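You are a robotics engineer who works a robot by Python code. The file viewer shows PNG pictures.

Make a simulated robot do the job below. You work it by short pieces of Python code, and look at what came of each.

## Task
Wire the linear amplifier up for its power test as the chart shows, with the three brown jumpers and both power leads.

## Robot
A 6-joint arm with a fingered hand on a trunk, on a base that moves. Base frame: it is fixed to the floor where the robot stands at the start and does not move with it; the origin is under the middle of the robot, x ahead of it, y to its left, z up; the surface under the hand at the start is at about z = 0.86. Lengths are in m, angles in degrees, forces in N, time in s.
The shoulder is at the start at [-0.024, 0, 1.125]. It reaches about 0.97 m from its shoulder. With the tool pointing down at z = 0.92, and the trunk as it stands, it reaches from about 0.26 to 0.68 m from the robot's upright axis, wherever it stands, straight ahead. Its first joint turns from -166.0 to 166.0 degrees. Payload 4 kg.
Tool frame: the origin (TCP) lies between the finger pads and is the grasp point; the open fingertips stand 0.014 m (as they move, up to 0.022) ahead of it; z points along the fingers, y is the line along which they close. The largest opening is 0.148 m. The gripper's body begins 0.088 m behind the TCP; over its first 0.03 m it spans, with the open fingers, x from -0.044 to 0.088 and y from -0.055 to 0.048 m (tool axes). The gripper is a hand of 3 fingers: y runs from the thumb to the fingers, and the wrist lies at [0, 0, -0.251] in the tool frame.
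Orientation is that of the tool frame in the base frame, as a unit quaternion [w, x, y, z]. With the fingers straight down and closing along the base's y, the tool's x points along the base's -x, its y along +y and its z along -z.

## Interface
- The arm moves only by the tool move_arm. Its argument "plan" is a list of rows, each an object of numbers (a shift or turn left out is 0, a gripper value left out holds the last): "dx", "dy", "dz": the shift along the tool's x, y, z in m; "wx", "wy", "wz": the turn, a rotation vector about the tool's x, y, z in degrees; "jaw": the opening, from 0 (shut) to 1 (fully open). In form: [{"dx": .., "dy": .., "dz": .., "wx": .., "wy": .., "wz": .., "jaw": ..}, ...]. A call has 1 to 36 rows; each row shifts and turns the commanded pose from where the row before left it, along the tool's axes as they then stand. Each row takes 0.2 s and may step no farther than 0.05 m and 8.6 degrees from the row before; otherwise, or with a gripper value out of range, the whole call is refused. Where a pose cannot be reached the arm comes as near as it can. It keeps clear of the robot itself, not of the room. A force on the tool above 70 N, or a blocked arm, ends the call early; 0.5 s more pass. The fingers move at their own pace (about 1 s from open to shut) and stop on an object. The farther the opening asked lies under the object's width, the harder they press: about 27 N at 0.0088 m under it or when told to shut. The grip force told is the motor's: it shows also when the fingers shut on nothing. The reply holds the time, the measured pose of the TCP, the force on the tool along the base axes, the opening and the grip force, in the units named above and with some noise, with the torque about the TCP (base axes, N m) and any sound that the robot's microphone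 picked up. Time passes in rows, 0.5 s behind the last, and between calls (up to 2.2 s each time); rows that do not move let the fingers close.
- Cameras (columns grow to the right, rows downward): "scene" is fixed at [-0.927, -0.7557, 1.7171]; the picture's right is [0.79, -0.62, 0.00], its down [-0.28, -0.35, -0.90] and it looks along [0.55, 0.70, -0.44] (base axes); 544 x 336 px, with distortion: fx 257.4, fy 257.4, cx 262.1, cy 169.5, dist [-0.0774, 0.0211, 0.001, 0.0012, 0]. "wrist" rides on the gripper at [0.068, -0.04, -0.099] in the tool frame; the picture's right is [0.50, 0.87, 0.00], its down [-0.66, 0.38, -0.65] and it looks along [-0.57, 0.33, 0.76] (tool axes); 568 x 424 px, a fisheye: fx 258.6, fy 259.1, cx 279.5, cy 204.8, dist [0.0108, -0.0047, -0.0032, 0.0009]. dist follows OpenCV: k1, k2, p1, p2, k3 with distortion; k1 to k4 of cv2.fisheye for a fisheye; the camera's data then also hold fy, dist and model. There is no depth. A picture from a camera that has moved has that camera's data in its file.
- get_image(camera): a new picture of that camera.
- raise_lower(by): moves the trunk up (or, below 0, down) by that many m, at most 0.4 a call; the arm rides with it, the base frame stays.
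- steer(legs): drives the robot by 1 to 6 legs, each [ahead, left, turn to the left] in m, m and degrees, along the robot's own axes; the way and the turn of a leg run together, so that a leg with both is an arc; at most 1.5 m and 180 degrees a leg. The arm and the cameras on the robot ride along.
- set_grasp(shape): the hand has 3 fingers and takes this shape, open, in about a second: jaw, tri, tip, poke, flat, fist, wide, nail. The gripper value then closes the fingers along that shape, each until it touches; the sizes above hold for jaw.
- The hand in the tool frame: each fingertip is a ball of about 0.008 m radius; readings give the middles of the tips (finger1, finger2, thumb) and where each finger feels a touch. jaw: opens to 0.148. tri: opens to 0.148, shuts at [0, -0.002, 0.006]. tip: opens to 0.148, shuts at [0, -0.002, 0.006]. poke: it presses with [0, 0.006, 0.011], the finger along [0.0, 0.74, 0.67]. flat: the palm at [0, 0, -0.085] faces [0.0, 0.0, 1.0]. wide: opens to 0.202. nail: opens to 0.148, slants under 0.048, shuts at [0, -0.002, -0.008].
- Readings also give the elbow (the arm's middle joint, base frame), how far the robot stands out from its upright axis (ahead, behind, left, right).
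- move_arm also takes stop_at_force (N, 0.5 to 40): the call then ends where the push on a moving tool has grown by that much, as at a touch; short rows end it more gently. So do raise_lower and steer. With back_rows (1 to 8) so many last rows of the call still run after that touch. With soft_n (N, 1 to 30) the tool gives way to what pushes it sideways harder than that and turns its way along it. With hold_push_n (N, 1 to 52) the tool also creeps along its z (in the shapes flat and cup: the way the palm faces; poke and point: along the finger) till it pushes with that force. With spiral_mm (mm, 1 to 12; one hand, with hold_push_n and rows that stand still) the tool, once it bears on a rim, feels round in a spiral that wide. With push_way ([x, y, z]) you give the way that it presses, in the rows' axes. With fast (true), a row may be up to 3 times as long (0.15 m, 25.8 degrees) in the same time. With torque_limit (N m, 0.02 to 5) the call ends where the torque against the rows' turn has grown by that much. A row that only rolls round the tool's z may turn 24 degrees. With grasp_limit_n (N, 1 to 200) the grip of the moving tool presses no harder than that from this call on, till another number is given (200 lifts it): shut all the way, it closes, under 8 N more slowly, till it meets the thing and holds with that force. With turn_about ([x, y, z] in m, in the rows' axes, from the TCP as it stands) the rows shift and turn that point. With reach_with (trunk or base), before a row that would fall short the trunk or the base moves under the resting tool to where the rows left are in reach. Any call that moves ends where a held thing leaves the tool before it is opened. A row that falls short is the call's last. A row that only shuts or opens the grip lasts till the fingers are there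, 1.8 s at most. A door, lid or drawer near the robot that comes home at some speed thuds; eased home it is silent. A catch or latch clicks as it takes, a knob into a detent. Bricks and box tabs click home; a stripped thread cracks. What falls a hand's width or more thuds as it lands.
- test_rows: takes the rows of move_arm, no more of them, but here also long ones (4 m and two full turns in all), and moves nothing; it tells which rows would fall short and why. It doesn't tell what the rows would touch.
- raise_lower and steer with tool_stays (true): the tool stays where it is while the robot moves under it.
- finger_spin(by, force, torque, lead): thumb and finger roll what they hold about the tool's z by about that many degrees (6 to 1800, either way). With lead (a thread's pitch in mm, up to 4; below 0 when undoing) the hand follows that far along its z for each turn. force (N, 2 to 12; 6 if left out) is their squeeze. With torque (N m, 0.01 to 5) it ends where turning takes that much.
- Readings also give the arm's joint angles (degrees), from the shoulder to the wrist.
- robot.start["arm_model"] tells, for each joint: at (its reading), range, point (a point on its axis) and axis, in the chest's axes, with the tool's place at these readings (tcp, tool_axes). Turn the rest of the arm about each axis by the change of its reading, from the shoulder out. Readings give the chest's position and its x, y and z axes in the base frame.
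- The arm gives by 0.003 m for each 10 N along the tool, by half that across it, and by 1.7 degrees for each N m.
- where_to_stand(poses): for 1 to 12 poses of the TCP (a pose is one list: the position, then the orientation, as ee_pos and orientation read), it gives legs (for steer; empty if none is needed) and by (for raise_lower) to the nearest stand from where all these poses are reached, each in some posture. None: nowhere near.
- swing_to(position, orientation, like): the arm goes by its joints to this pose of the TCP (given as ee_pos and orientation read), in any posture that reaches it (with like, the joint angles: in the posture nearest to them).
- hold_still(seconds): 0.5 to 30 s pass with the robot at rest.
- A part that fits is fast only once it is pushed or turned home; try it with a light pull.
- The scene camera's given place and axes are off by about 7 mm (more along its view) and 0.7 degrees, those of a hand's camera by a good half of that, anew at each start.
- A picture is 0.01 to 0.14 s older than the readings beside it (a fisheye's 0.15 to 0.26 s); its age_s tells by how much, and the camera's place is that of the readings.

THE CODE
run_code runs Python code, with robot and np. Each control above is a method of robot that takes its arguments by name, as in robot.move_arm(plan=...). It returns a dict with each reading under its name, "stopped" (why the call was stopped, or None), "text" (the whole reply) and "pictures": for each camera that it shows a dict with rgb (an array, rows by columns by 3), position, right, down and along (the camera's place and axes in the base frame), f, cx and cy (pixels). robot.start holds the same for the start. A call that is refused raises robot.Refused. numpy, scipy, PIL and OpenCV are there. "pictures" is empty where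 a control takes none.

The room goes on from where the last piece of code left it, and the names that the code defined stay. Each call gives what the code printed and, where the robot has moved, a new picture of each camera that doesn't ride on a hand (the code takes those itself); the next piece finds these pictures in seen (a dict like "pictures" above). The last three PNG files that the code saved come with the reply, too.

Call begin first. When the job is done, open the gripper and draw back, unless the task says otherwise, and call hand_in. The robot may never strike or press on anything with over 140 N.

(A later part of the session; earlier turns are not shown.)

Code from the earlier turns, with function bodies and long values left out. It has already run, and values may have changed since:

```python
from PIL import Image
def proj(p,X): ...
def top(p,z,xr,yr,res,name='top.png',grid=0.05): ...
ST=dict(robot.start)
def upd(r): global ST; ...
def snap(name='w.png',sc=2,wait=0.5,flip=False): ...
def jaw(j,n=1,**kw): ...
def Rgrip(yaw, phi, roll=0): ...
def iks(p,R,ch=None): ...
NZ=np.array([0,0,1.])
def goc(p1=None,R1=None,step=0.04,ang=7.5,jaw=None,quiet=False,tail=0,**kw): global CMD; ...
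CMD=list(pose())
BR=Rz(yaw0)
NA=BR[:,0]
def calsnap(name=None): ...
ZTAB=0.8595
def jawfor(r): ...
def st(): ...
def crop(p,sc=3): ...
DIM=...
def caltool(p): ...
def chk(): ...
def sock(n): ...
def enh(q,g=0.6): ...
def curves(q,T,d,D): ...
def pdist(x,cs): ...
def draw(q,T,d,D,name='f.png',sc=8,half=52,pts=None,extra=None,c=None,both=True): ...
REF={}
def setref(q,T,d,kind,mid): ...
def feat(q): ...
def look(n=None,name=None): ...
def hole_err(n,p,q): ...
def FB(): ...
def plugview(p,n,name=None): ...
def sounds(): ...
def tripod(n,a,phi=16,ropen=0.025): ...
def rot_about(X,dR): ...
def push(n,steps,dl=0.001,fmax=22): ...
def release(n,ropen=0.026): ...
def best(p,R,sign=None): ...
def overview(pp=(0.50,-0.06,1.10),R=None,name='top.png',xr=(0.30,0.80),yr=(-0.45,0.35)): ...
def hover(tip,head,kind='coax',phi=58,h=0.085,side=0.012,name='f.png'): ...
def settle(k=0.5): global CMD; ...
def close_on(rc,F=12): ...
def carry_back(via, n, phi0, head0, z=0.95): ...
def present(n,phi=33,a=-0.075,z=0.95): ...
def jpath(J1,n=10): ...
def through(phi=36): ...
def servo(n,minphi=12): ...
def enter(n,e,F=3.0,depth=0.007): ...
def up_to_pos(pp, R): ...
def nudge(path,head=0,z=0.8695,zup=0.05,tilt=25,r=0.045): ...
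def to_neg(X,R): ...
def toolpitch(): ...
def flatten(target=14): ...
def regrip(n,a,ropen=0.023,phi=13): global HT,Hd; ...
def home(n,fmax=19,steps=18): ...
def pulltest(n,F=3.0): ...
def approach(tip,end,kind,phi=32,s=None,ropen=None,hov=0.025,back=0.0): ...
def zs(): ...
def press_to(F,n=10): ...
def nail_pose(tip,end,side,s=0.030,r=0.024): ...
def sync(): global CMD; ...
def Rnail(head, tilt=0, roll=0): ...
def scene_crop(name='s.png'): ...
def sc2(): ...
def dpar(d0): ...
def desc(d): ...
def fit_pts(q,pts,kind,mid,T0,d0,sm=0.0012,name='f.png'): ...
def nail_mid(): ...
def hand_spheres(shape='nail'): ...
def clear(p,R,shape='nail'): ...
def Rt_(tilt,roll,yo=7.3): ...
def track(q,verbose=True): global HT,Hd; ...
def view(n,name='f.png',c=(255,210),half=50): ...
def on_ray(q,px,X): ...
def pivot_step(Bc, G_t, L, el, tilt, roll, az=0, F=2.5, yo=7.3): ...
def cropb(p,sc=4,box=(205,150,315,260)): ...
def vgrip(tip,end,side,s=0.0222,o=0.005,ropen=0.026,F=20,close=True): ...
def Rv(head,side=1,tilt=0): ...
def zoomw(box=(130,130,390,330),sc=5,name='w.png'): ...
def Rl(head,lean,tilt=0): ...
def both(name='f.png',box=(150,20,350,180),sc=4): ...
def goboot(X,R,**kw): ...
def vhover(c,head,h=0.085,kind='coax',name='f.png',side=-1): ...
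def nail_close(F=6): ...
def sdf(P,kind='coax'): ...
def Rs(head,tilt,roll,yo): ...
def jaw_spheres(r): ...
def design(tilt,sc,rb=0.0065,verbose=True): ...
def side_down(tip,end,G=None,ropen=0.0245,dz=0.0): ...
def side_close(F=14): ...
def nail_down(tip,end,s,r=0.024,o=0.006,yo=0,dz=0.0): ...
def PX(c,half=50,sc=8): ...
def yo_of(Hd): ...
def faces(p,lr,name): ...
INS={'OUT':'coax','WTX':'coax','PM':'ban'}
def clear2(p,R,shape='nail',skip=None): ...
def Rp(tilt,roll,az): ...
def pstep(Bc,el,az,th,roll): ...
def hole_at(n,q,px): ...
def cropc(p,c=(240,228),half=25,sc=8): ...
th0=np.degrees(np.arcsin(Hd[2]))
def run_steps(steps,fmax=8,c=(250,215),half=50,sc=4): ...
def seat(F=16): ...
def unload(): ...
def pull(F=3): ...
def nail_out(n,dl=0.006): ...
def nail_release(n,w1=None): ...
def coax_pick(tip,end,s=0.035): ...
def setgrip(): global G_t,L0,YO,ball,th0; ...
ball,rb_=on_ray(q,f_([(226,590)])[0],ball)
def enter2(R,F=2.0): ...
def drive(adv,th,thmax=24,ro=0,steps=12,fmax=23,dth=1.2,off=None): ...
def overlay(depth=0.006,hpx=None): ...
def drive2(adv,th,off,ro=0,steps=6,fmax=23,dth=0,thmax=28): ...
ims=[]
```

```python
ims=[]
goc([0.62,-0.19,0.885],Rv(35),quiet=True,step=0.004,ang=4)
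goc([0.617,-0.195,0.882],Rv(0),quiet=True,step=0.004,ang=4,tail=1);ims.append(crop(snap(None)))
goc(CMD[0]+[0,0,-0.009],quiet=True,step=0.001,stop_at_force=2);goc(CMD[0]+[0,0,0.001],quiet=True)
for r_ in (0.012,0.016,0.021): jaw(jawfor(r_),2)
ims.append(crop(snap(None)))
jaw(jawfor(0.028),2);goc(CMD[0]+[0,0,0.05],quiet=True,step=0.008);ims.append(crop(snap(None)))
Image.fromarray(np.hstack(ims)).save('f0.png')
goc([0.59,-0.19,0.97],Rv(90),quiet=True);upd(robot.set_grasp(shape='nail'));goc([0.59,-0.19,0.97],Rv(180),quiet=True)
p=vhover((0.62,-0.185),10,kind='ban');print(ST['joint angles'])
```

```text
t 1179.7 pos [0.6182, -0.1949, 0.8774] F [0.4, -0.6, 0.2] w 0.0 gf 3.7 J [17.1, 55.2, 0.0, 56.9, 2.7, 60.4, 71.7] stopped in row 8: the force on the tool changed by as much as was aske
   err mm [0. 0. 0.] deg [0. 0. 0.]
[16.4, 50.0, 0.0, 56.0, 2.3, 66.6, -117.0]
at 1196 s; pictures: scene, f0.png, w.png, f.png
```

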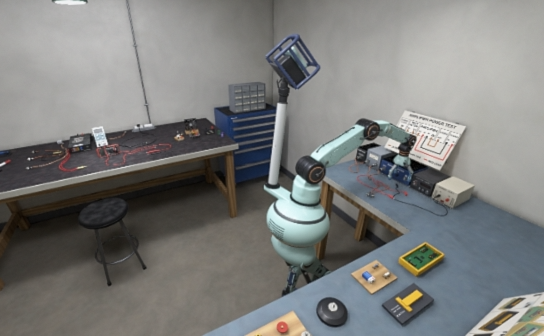

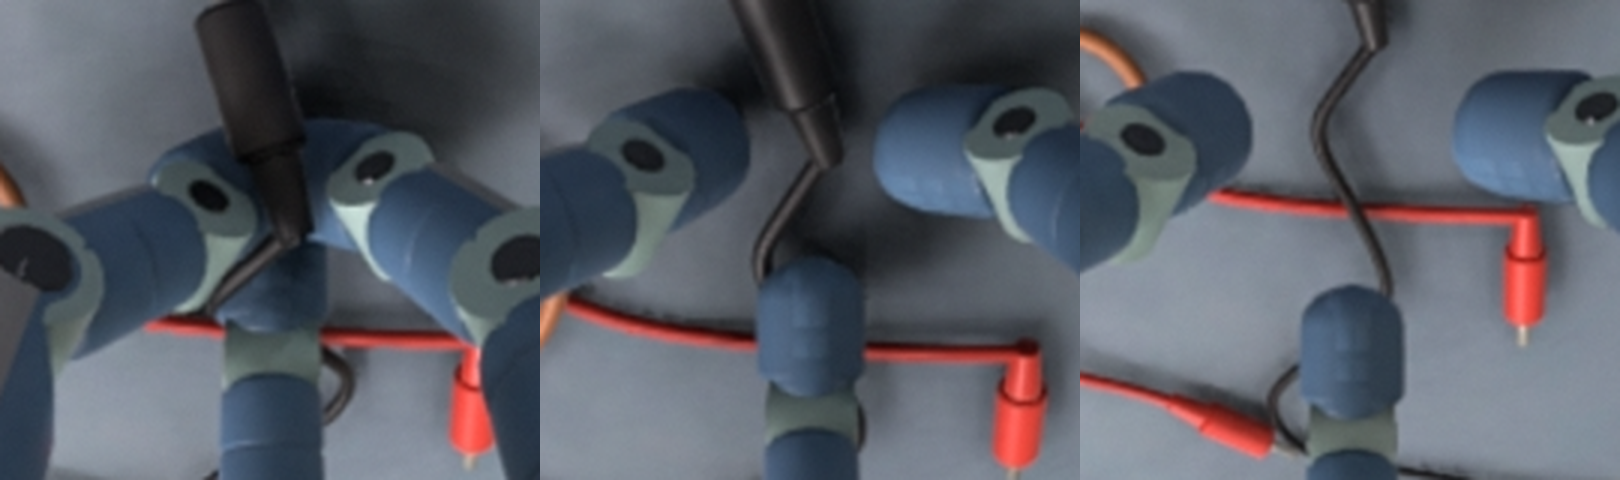

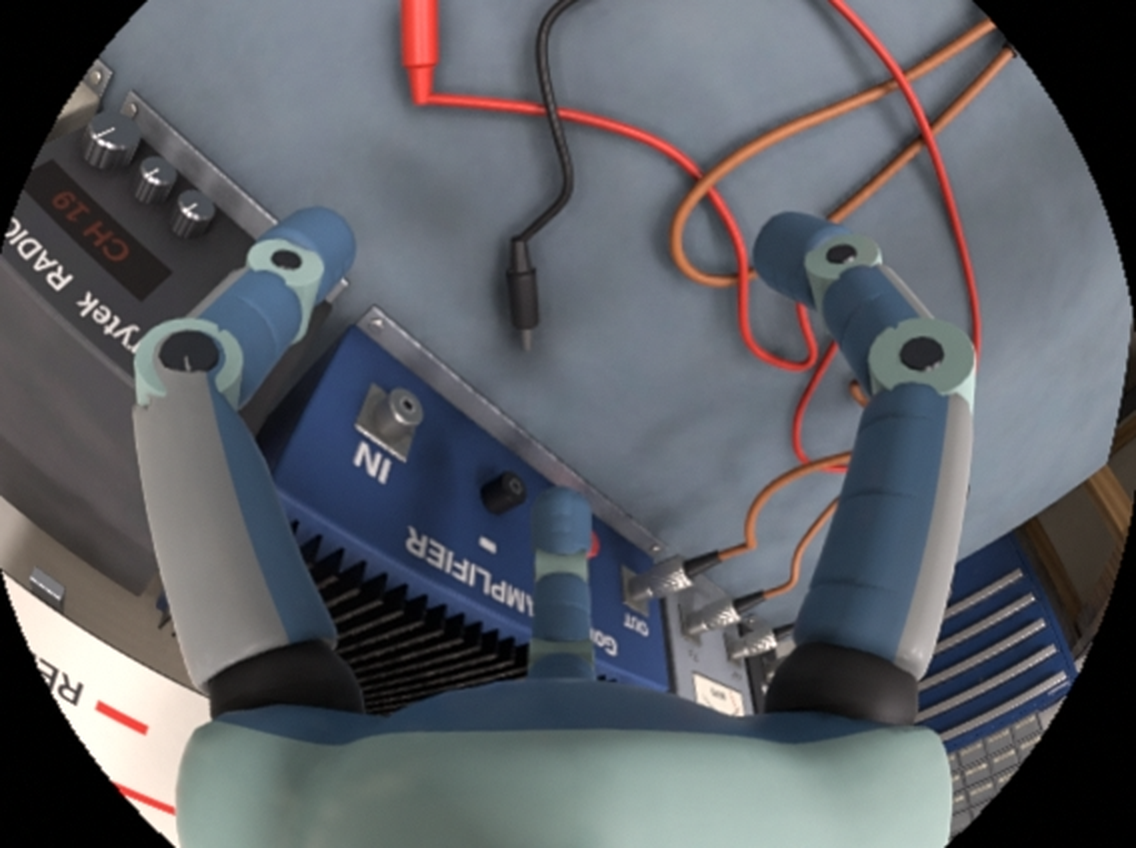

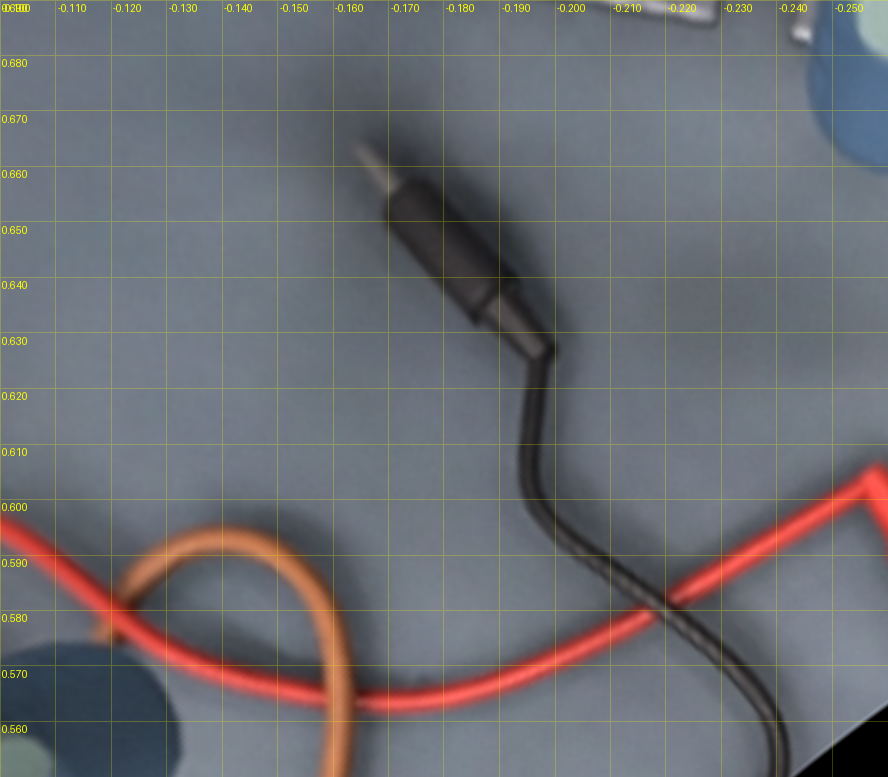

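```python
def ban_pick(tip,end,s=0.033,yo=0,r=0.024):
    X,R,head=nail_down(tip,end,s,r=r,o=0.006,yo=yo)
    a=crop(snap(None))
    nail_close(6);b=crop(snap(None))
    goc(CMD[0]+[0,0,0.016],quiet=True,step=0.004,tail=1);st();c=crop(snap(None))
    Image.fromarray(np.hstack([a,b,c])).save('f.png');return head
head=ban_pick((0.664,-0.164),(0.626,-0.198),s=0.033,yo=-3)
```

```text
t 1205.6 pos [0.6363, -0.1813, 0.8592] F [0.2, 0.4, 1.0] w 0.0319 gf 0.1 J [15.4, 60.3, 0.0, 49.3, 2.3, 63.4, -145.0] stopped in row 27: the force on the tool changed by as much as was ask
   err mm [0. 0. 0.] deg [0. 0. 0.]
head 41.8 off mm [ 0.9  0.2 -0.3] tips z [0.8672 0.8668 0.8667]
w 0.0319 gf 0.1 r,z [23.9 23.1 23.7] [-7.9 -7.6 -7.6] F [0.2, 0.4, 1.0] touch None pos [0.6363, -0.1813, 0.8592] stopped in row 27: the force on the tool changed by as much as was asked; the commanded pose now lies on the row's line, as far along as the tool got 
w 0.0131 gf 5.8 r,z [11.2 11.2 16.4] [-10.   -9.8  -8.1] F [0.25, -0.49, 2.69] touch [[0.0086, 0.0004, -0.0094], [-0.0089, 0.0008, -0.0094], [0.0, -0.0119, -0.0061]] pos [0.6361, -0.1821, 0.8587]  
w 0.0127 gf 6.3 r,z [11.2 11.2 16.2] [-10.   -9.8  -7.9] F [-0.3, 0.1, -0.1] touch [[0.0068, 0.0006, -0.009], [-0.0075, 0.0014, -0.0084], [-0.0008, -0.0091, -0.0065]] pos [0.636, -0.1815, 0.8742]
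at 1210 s; pictures: scene, f.png
```

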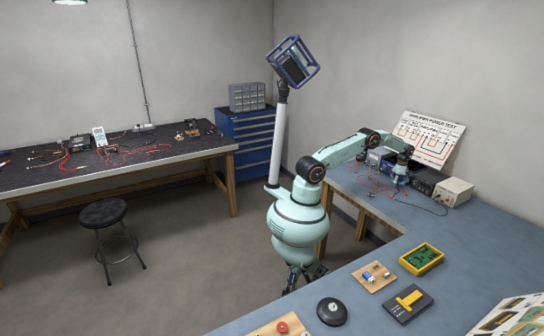

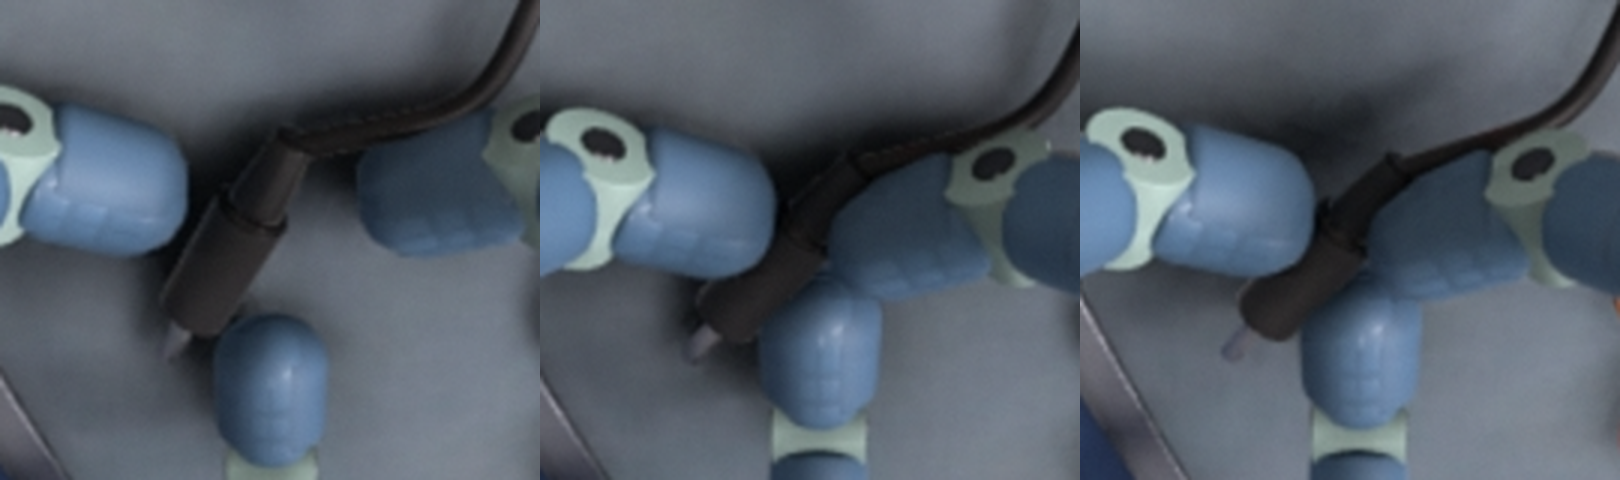

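```python
n='AM';H=sock(n);REF['kind']='ban'
HT=np.array([-0.0325,-0.0075,-0.006]);Hd=np.array([-0.995,-0.1,0.0]);Hd/=np.linalg.norm(Hd);mid=nail_mid();setgrip()
jaw(0.0,1,grasp_limit_n=10)
P,R=pstep(H-0.014*NA-0.002*NZ,15,5,0,0);print(iks(P,R)[:1],clear2(P,R,skip=n))
goc([0.63,-0.17,0.886],Rnail(15,8),quiet=True,step=0.008,ang=4);chk()
goc(P-0.02*NA,R,quiet=True,step=0.008,ang=4);chk()
goc(P,R,quiet=True,step=0.006);settle(0.5);st()
p=snap(None);q=caltool(p);mid=nail_mid()
draw(enh(q),HT,Hd,DIM['ban'],'f.png',half=50,sc=8,c=(258,205),extra=[CMD[1].T@(sock(n)-CMD[0])]);
```

```text
[(array([  12.,   49.,    0.,   71.,    5.,   38., -105.]), 67.0)] {'panel': 19.1, 'table': 18.3}
w 0.0109 gf 6.5 r,z [ 9.8  9.9 16.2] [-10.3 -10.3  -7.9] F [-0.33, -0.17, 0.0] touch [[0.0072, 0.0004, -0.0087], [-0.0073, 0.0001, -0.007], [-0.0009, -0.0117, -0.0066]] pos [0.6607, -0.1316, 0.8851]
at 1217 s; pictures: scene, f.png
```

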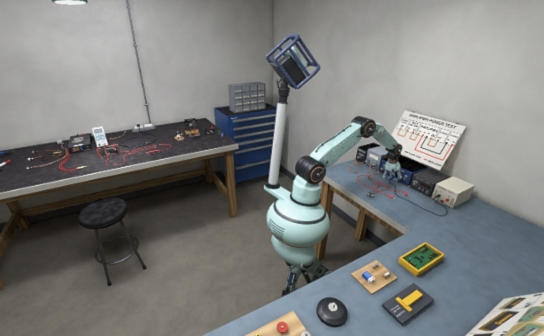

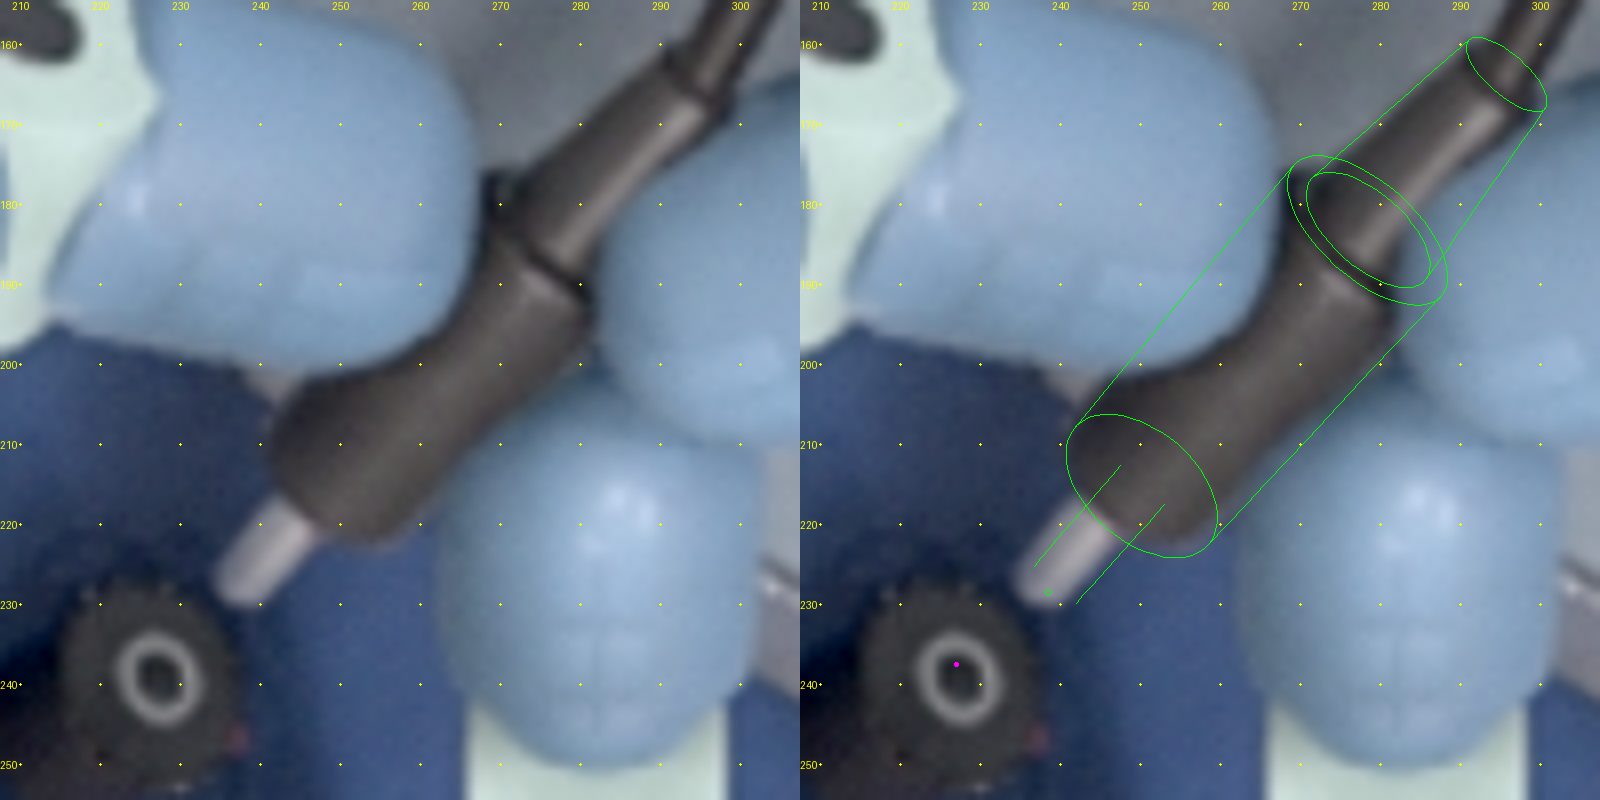

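```python
f_=PX((258,205),50,8)
pts=dict(tip=f_([(230,596)]),endc=f_([(697,78)]),boot=f_([(560,155),(650,68),(690,135)]),rear=f_([(525,255),(570,285)]),front=f_([(268,450),(300,515),(375,545)]),bar=f_([(460,445),(290,400)]),pin=f_([(250,528),(290,572)]))
HT,Hd=fit_pts(q,pts,'ban',mid,HT,Hd,name=None);setgrip()
H=hole_at(n,q,f_([(160,678)])[0]);print((H-sock(n))@BR*1000,proj(q,ball))
ball,rb_=on_ray(q,f_([(244,577)])[0],ball)
for el,az,th,ro,adv in [(14,5,th0,0,0.001),(9,3,8,0,0.002),(4,2,16,0,0.003),(0,0,25,0,0.005),(0,0,30,0,0.0105)]:
    P,R=pstep(H+adv*NA,el,az,th,ro);print(el,az,round(th),ro,adv,clear2(P,R,skip=n),iks(P,R)[:1])
R=pstep(H,14,5,th0,0)[1];rw=R@rb_
goc(H-0.005*rw-R@ball,R,quiet=True,step=0.003,ang=2,tail=1)
p,q=view(n,c=(238,226),half=25);st()
```

```text
tip [-34.9  -8.1  -4.7] d [-0.988 -0.142 -0.066] theta(from tip plane) -3.8 azim -171.8 pinch s=34.0 off [ 0.6 -2.  -4.6] res [ 0.5 -0.9  0.3 -0.   3.   1.7 -3.9 -0.3  0.3  2.3  1.8  1.5 -3.3  0.4 -0.3  0.3  0.5 -1.6 -3.8]
[-0.      0.5572  0.8221] [237.8303 227.057 ]
14 5 -4 0 0.001 {'panel': 4.7, 'table': 26.9} [(array([  11.,   53.,    0.,   59.,    3.,   50., -106.]), 57.0)]
9 3 8 0 0.002 {'panel': 8.0, 'table': 25.9} [(array([  11.,   49.,    0.,   69.,    4.,   38., -105.]), 67.0)]
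4 2 16 0 0.003 {'panel': 9.0, 'table': 27.1} [(array([  11.,   47.,    0.,   73.,    5.,   32., -104.]), 68.0)]
0 0 25 0 0.005 {'panel': 9.9, 'table': 26.6} [(array([  11.,   45.,    0.,   79.,    4.,   24., -102.]), 68.0)]
0 0 30 0 0.0105 {'panel': 8.6, 'table': 24.0} [(array([  11.,   44.,    0.,   82.,    6.,   16., -104.]), 65.0)]
w 0.0109 gf 7.4 r,z [ 9.6  9.9 16.2] [ -8.6 -10.3  -7.9] F [0.72, 0.17, -0.36] touch [[0.007, -0.0001, -0.0075], [-0.0069, -0.0001, -0.0075], [-0.0009, -0.0107, -0.0057]] pos [0.6642, -0.1345, 0.8952]
at 1218 s; pictures: scene, f.png
```

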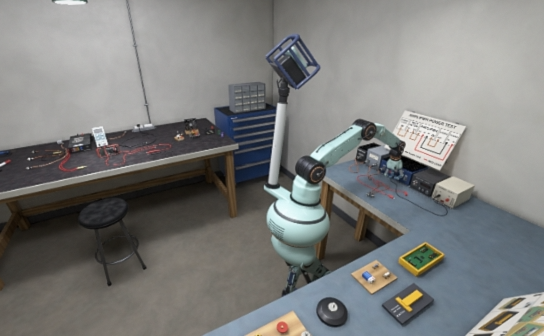

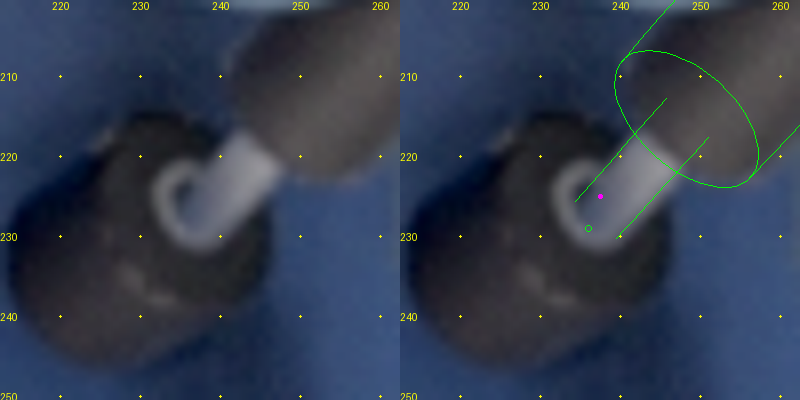

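```python
H=hole_at(n,q,(236.9,226.1));print((H-sock(n))@BR*1000)
mid=np.array([0,-0.0052,-0.0066])
HT,Hd=fit_pts(q,pts,'ban',mid,np.array([-0.0325,-0.0075,-0.006]),np.array([-0.995,-0.1,0.0]),sm=0.0002,name=None);setgrip()
ball,rb_=on_ray(q,(238.0,226.6),ball);print(ball)
R=pstep(H,13,5,th0,0)[1];print(clear2(H+0.001*NA-R@ball,R,skip=n))
enter2(R)
```

```text
[ 0.     -0.2072  0.8994]
tip [-32.2  -9.   -7.3] d [-0.992 -0.12  -0.022] theta(from tip plane) -1.3 azim -173.1 pinch s=32.4 off [ 0.  -0.1 -0. ] res [ 0.5 -0.9  1.1 -1.6  4.   2.7 -4.1  0.5  0.9  3.2  2.9  2.1 -3.8  1.1 -0.1  0.2  0.1 -0.7 -0.1]
[-0.0301 -0.0087 -0.0071]
{'panel': 1.6, 'table': 23.5, 'AP': 10.0}
[-0.6 -0.1 -0.5] [ 0.2281  0.1098 -0.161 ]
t 1223.4 pos [0.6735, -0.1321, 0.8904] F [-0.3, 0.6, 0.0] w 0.0109 gf 10.0 J [11.3, 52.5, 0.0, 61.2, 3.7, 47.1, -105.1] stopped in row 5: the force on the tool changed by as much as was aske
   err mm [0. 0. 0.] deg [0. 0. 0.]
[-1.  -0.6 -0. ] [-0.1479  1.1081  0.8663]
w 0.0109 gf 9.7 r,z [ 9.8 10.2 16.2] [-10.3 -10.   -7.9] F [-1.07, -0.44, -0.03] touch [[0.0068, 0.0, -0.0079], [-0.0063, 0.0003, -0.0064], [-0.0002, -0.0108, -0.0065]] pos [0.6735, -0.1321, 0.8903]  
{'panel': 2.9, 'table': 24.0, 'AP': 9.3} [11.3, 52.5, 0.0, 61.2, 3.7, 47.1, -105.1]
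at 1224 s; pictures: scene, f.png
```

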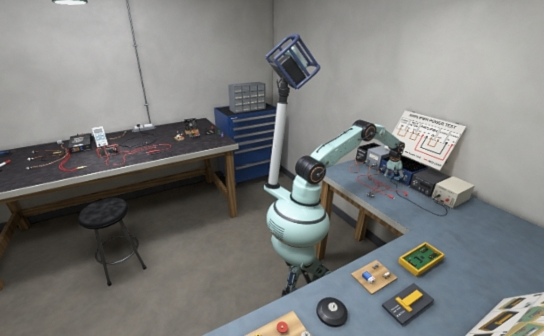

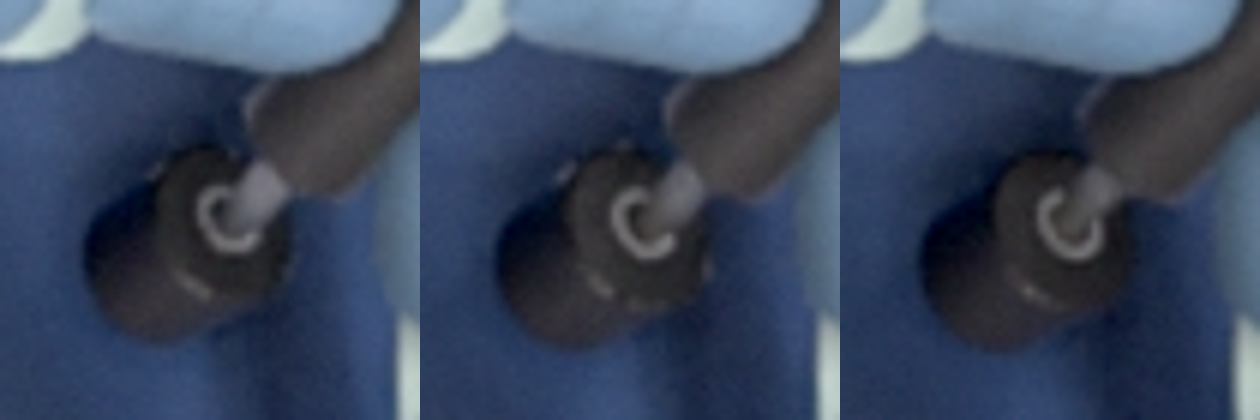

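```python
run_steps([(11,4,3,0,0.0015),(8.5,3,7.5,0,0.0026),(6,2,12,0,0.0036),(3.5,1,16.5,0,0.0044),(1.5,0.5,20.5,0,0.0052),(0,0,24,0,0.006)],fmax=8,c=(258,205))
```

```text
(11, 4, 3, 0.0015) [-2.6  0.1 -1.8] gf 9.5 w 0.0109 [] {'panel': 2.2, 'table': 23.1, 'AP': 10.3}
(8.5, 3, 8, 0.0026) [-3.4  0.8 -1.7] gf 9.8 w 0.0109 [] {'panel': 3.0, 'table': 23.6, 'AP': 11.3}
(6, 2, 12, 0.0036) [-3.9 -0.2 -2.6] gf 10.4 w 0.0108 [] {'panel': 2.0, 'table': 23.5, 'AP': 11.6}
(3.5, 1, 16, 0.0044) [-5.3  0.3 -3.1] gf 9.5 w 0.0106 [] {'panel': 2.1, 'table': 23.8, 'AP': 11.9}
(1.5, 0.5, 20, 0.0052) [-4.5  0.9 -2.5] gf 10.3 w 0.0105 [] {'panel': 2.5, 'table': 24.2}
(0, 0, 24, 0.006) [-5.2  0.5 -2.1] gf 9.6 w 0.0104 [] {'panel': 2.9, 'table': 23.9}
at 1233 s; pictures: scene, f.png
```

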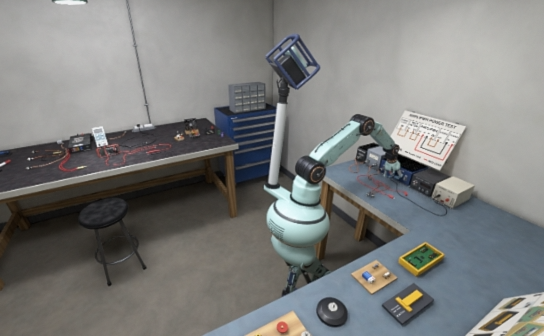

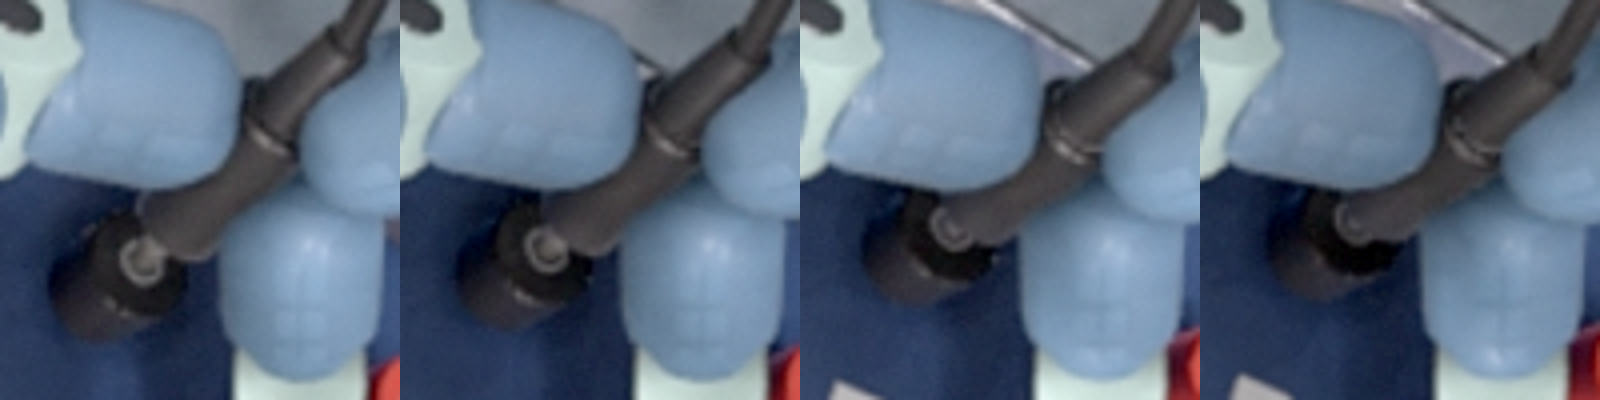

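```python
adv,th,snapd=drive2(0.006,24,np.zeros(3),steps=2,dth=2,thmax=31,fmax=9)
jaw(0.0,3,grasp_limit_n=18);st()
adv,th,snapd=drive2(adv,th,np.zeros(3),steps=9,dth=1.2,thmax=32,fmax=18)
```

```text
0.007 26 [-5.9 -0.1 -3. ] gf 10.0 w 0.0102 [] {'panel': 7.1, 'table': 20.6}
0.008 28 [-6.7  0.6 -3.2] gf 9.9 w 0.0101 [] {'panel': 4.6, 'table': 21.3}
w 0.0105 gf 17.8 r,z [ 8.6  7.8 16.2] [-10.2 -10.5  -7.9] F [-6.26, 1.31, -2.7] touch [[0.0038, 0.0007, -0.0086], [-0.0022, -0.0005, -0.0047], [-0.0014, -0.0115, -0.0071]] pos [0.6831, -0.1326, 0.8958]  
0.009 29.2 [-6.6  0.6 -1.4] gf 18.3 w 0.0104 [] {'panel': 6.5, 'table': 19.9}
0.01 30.4 [-9.7  1.6 -3.4] gf 17.9 w 0.0105 [] {'panel': 8.5, 'table': 19.2}
0.011 31.6 [-10.    2.6  -2.3] gf 18.1 w 0.0108 [] {'panel': 9.2, 'table': 18.6}
0.012 32 [-10.    2.3  -2.9] gf 17.7 w 0.0108 [] {'panel': 9.2, 'table': 18.6}
0.013 32 [-12.3   2.1  -2.5] gf 18.6 w 0.0109 [] {'panel': 7.8, 'table': 19.8}
0.014 32 [-15.6   0.8  -1.7] gf 18.0 w 0.0109 [] {'panel': 6.5, 'table': 19.2}
0.015 32 [-10.5   2.4  -2.8] gf 18.2 w 0.0107 ['heard: snap'] {'panel': 2.8, 'table': 17.8}
0.016 32 [-12.1   3.5  -2.2] gf 17.8 w 0.0107 [] {'panel': 2.5, 'table': 17.9}
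0.017 32 [-13.8   1.9  -2.1] gf 17.4 w 0.0107 [] {'panel': 2.5, 'table': 17.9}
at 1247 s; pictures: scene, f.png
```

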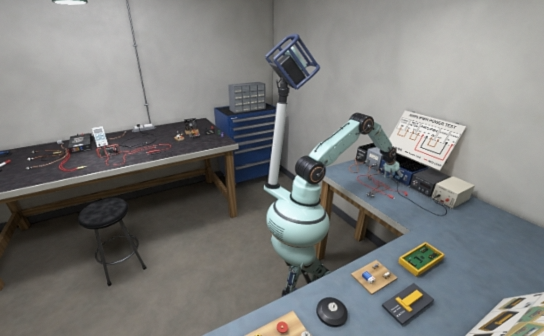

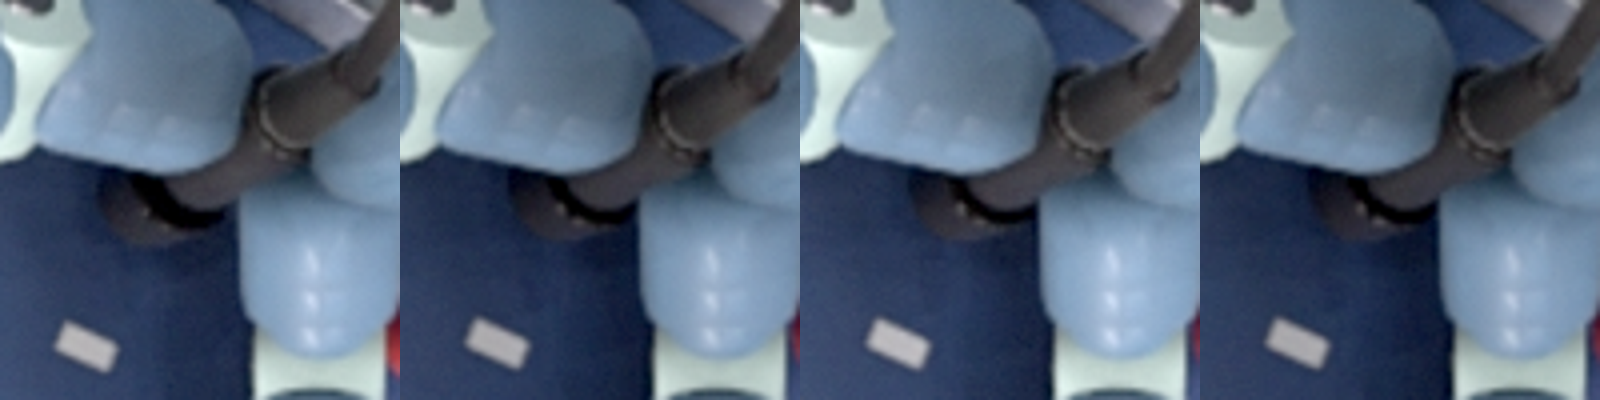

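```python
unload();pull(3.0);INS['AM']='ban'
p=nail_release(n,w1=0.0155)
```

```text
unloaded [-2.2  1.3 -0.6]
pull [ 3.9  2.9 -0.8] moved -0.5 []
loose [-0.2  0.5  0.2] {'panel': 3.2, 'table': 17.6} [[0.0071, -0.0001, -0.0099], None, [0.0001, -0.0115, -0.0072]]
[-0.5 -0.8 -0.5]
{'panel': 9.7, 'table': 12.2, 'AP': 11.9} None
[-0.2 -0.6  0.3] None
[ 0.4  0.6 -0.5] None
at 1263 s; pictures: scene, w.png, f.png
```

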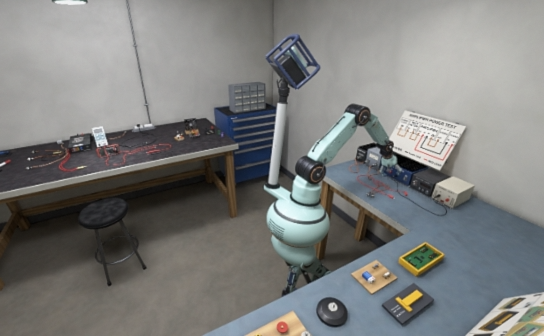

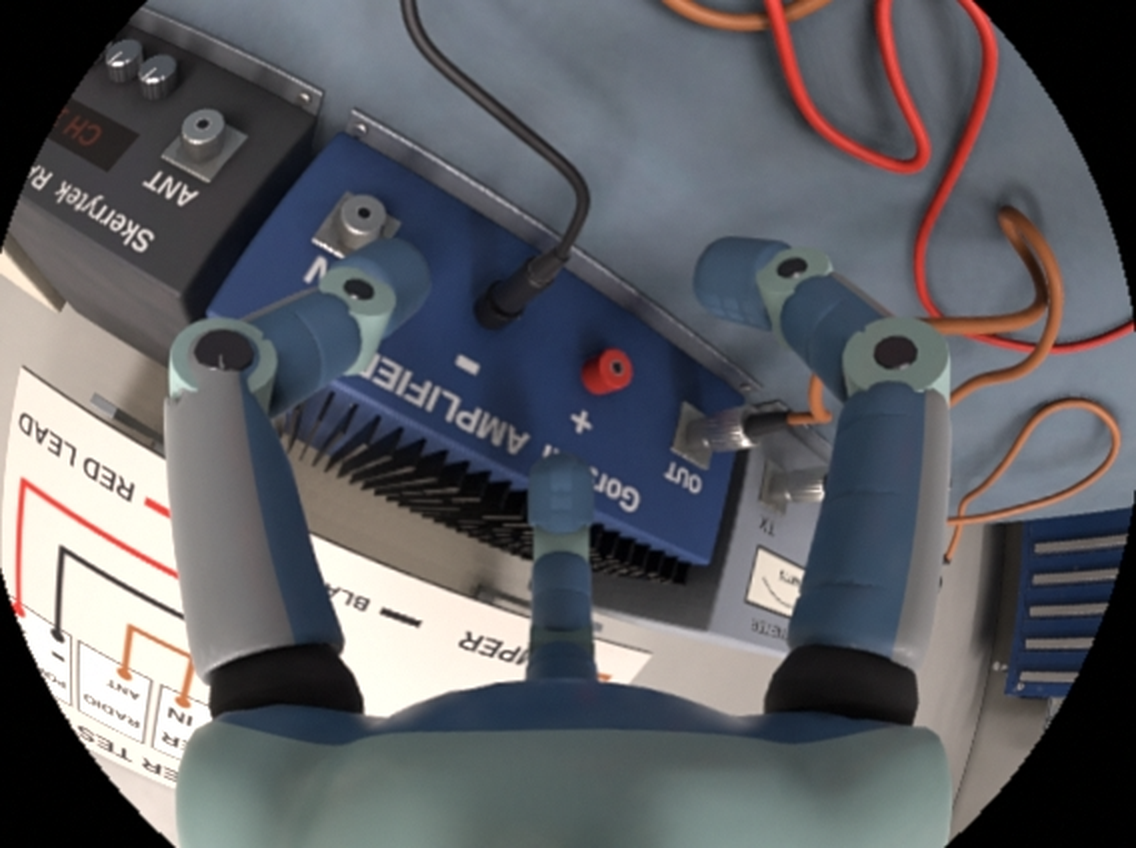

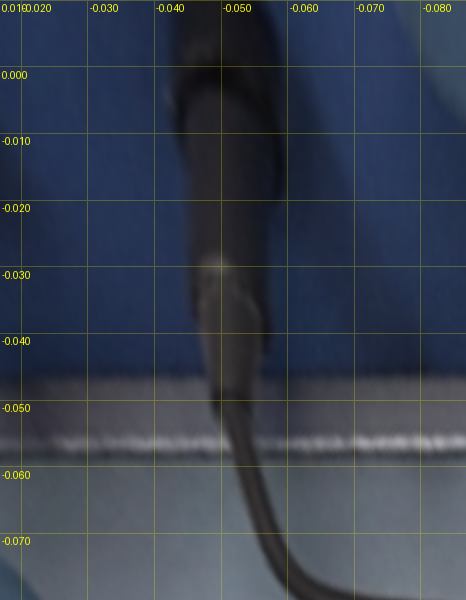

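```python
goc(CMD[0]-0.04*NA+[0,0,0.04],Rnail(-10),quiet=True)
goc([0.50,-0.22,1.10],Rgrip(-10,97,120),quiet=True,jaw=1.0)
p=calsnap('w.png');top(p,ZTAB+0.005,(0.32,0.74),(-0.56,0.10),0.0005,'top.png',0.05);scene_crop();
```

```text
at 1267 s; pictures: scene, w.png, top.png, s.png
```

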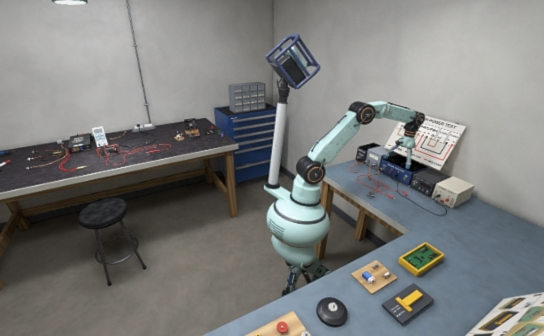

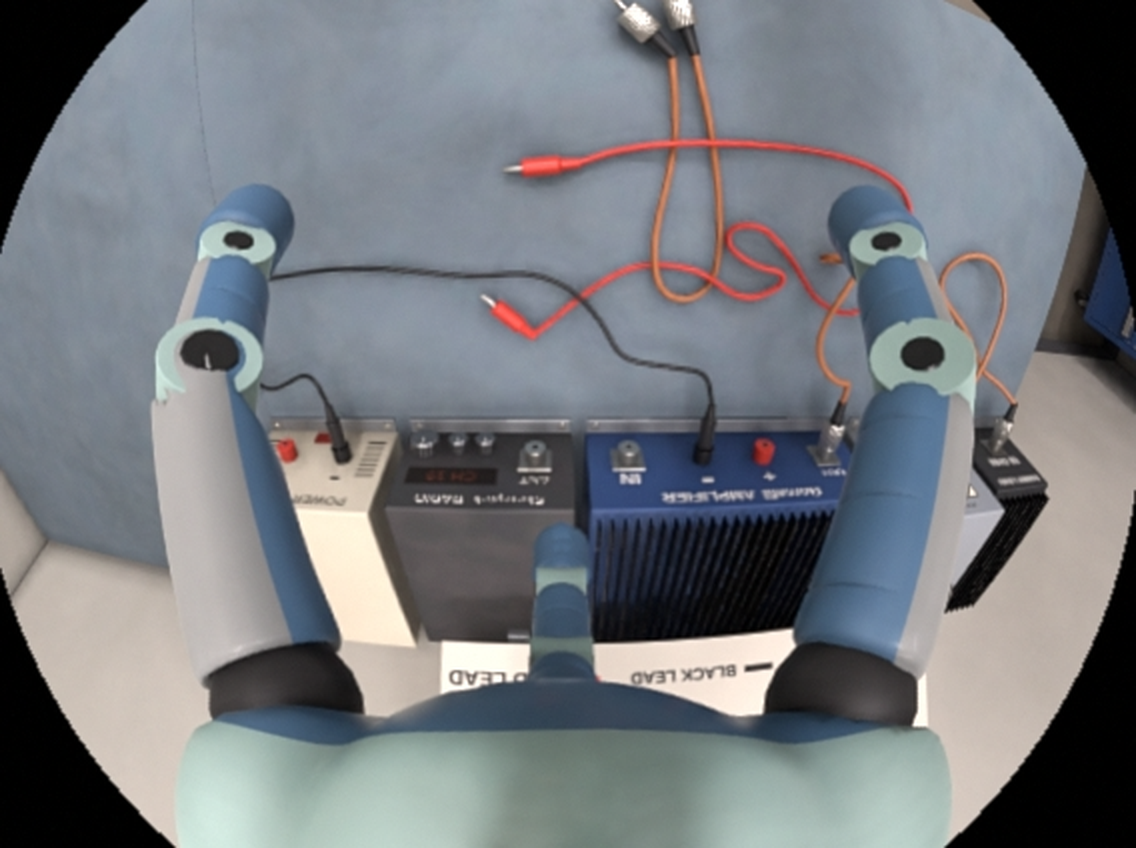

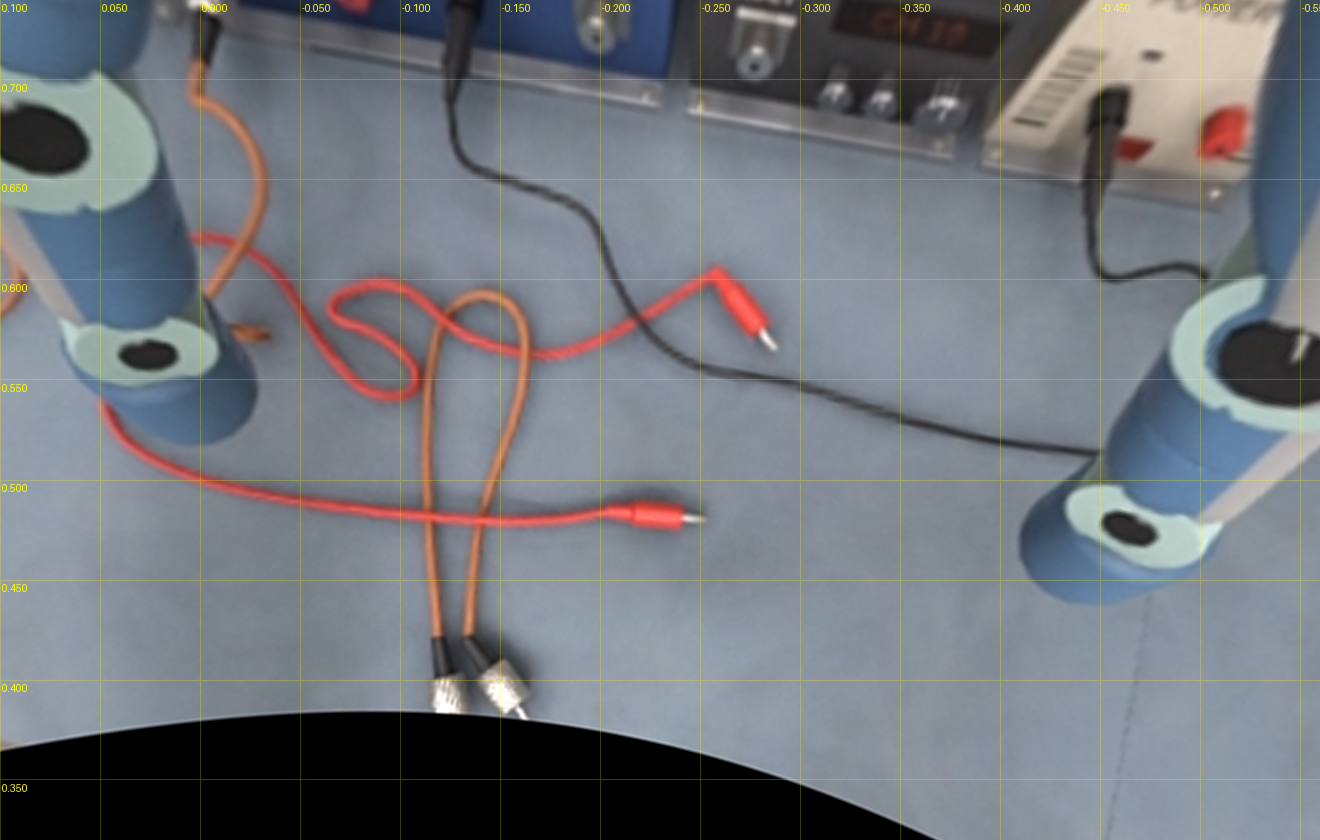

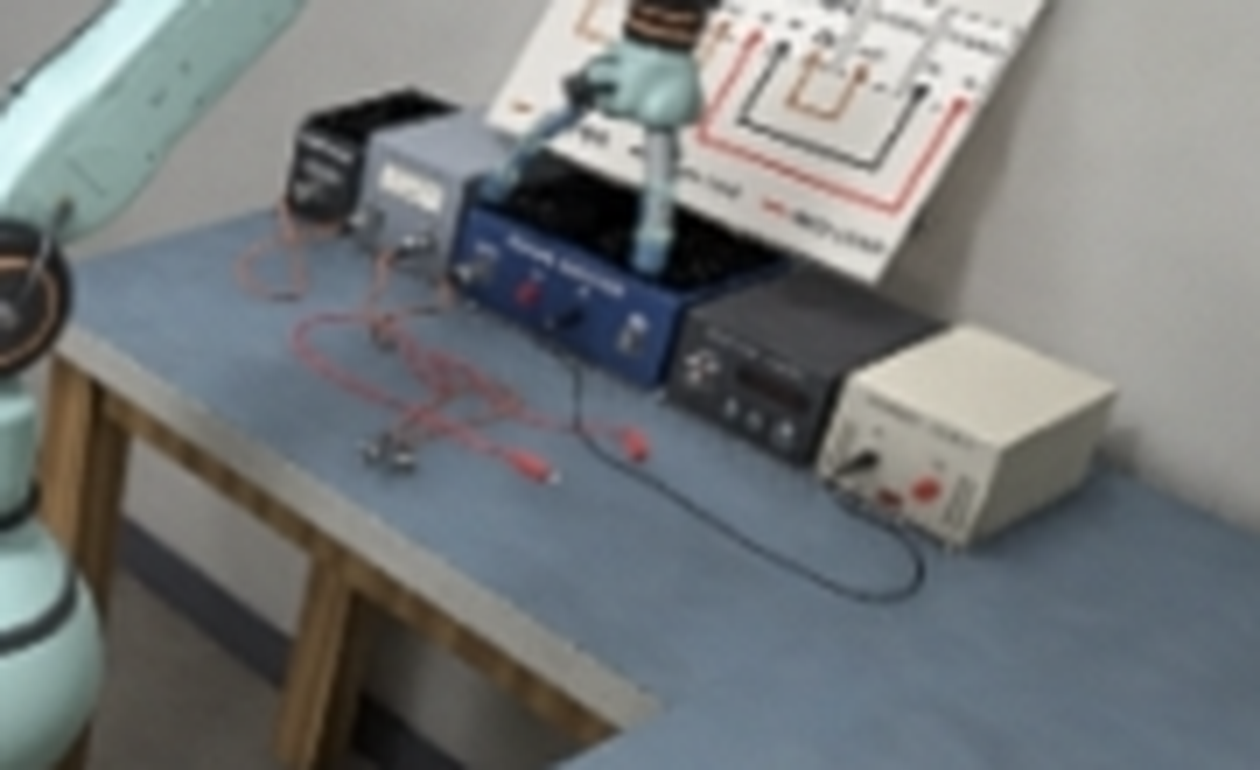

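```python
goc([0.49,-0.22,1.0],Rnail(-50),quiet=True)
p=vhover((0.485,-0.225),-90,kind='ban');print(ST['joint angles'])
n='AP';H=sock(n)
for el,az,th,ro,adv in [(13,5,-1,0,0.001),(13,5,-1,-15,0.001),(13,5,-1,-25,0.001),(15,6,-1,-20,0.002),(6,2,12,-20,0.0036),(0,0,24,-20,0.006),(0,0,31,-20,0.011),(0,0,31,-10,0.011)]:
    P,R=pstep(H+adv*NA,el,az,th,ro);print(el,az,round(th),ro,adv,clear2(P,R,skip=n),iks(P,R)[:1])
print(ST['width'])
```

```text
[24.6, 32.9, 0.0, 90.2, 4.3, 50.4, -27.0]
13 5 -1 0 0.001 {'panel': -37.6, 'table': 3.7, 'OUT': 2.3, 'AM': 5.6, 'IN': 11.4} [(array([  7.,  53.,   0.,  60.,   2.,  47., -99.]), 58.0)]
13 5 -1 -15 0.001 {'panel': -41.4, 'table': -3.7, 'OUT': 8.5, 'AM': -4.1} [(array([  1.,  54.,   0.,  59., -20.,  50., -79.]), 57.0)]
13 5 -1 -25 0.001 {'panel': -44.3, 'table': -8.0, 'AM': -2.9} [(array([ -2.,  57.,   0.,  56., -33.,  56., -69.]), 54.0)]
15 6 -1 -20 0.002 {'panel': -41.9, 'table': -8.8, 'OUT': 11.5, 'AM': -4.4} [(array([ -0.,  54.,   0.,  61., -29.,  49., -72.]), 59.0)]
6 2 12 -20 0.0036 {'panel': -40.4, 'table': -7.3, 'OUT': 9.2, 'AM': -3.6} [(array([ -1.,  52.,   0.,  65., -33.,  45., -67.]), 63.0)]
0 0 24 -20 0.006 {'panel': -36.7, 'table': -8.8, 'OUT': 7.6, 'AM': -0.8} [(array([ -1.,  50.,   0.,  72., -40.,  37., -60.]), 68.0)]
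0 0 31 -20 0.011 {'panel': -33.7, 'table': -16.8, 'OUT': 9.1, 'AM': 0.3} [(array([ -1.,  48.,   0.,  78., -55.,  28., -46.]), 69.0)]
0 0 31 -10 0.011 {'panel': -33.7, 'table': -12.0, 'OUT': 10.0, 'AM': -6.7} [(array([  2.,  46.,   0.,  80., -38.,  20., -59.]), 67.0)]
0.1097
at 1270 s; pictures: scene, w.png, f.png
```

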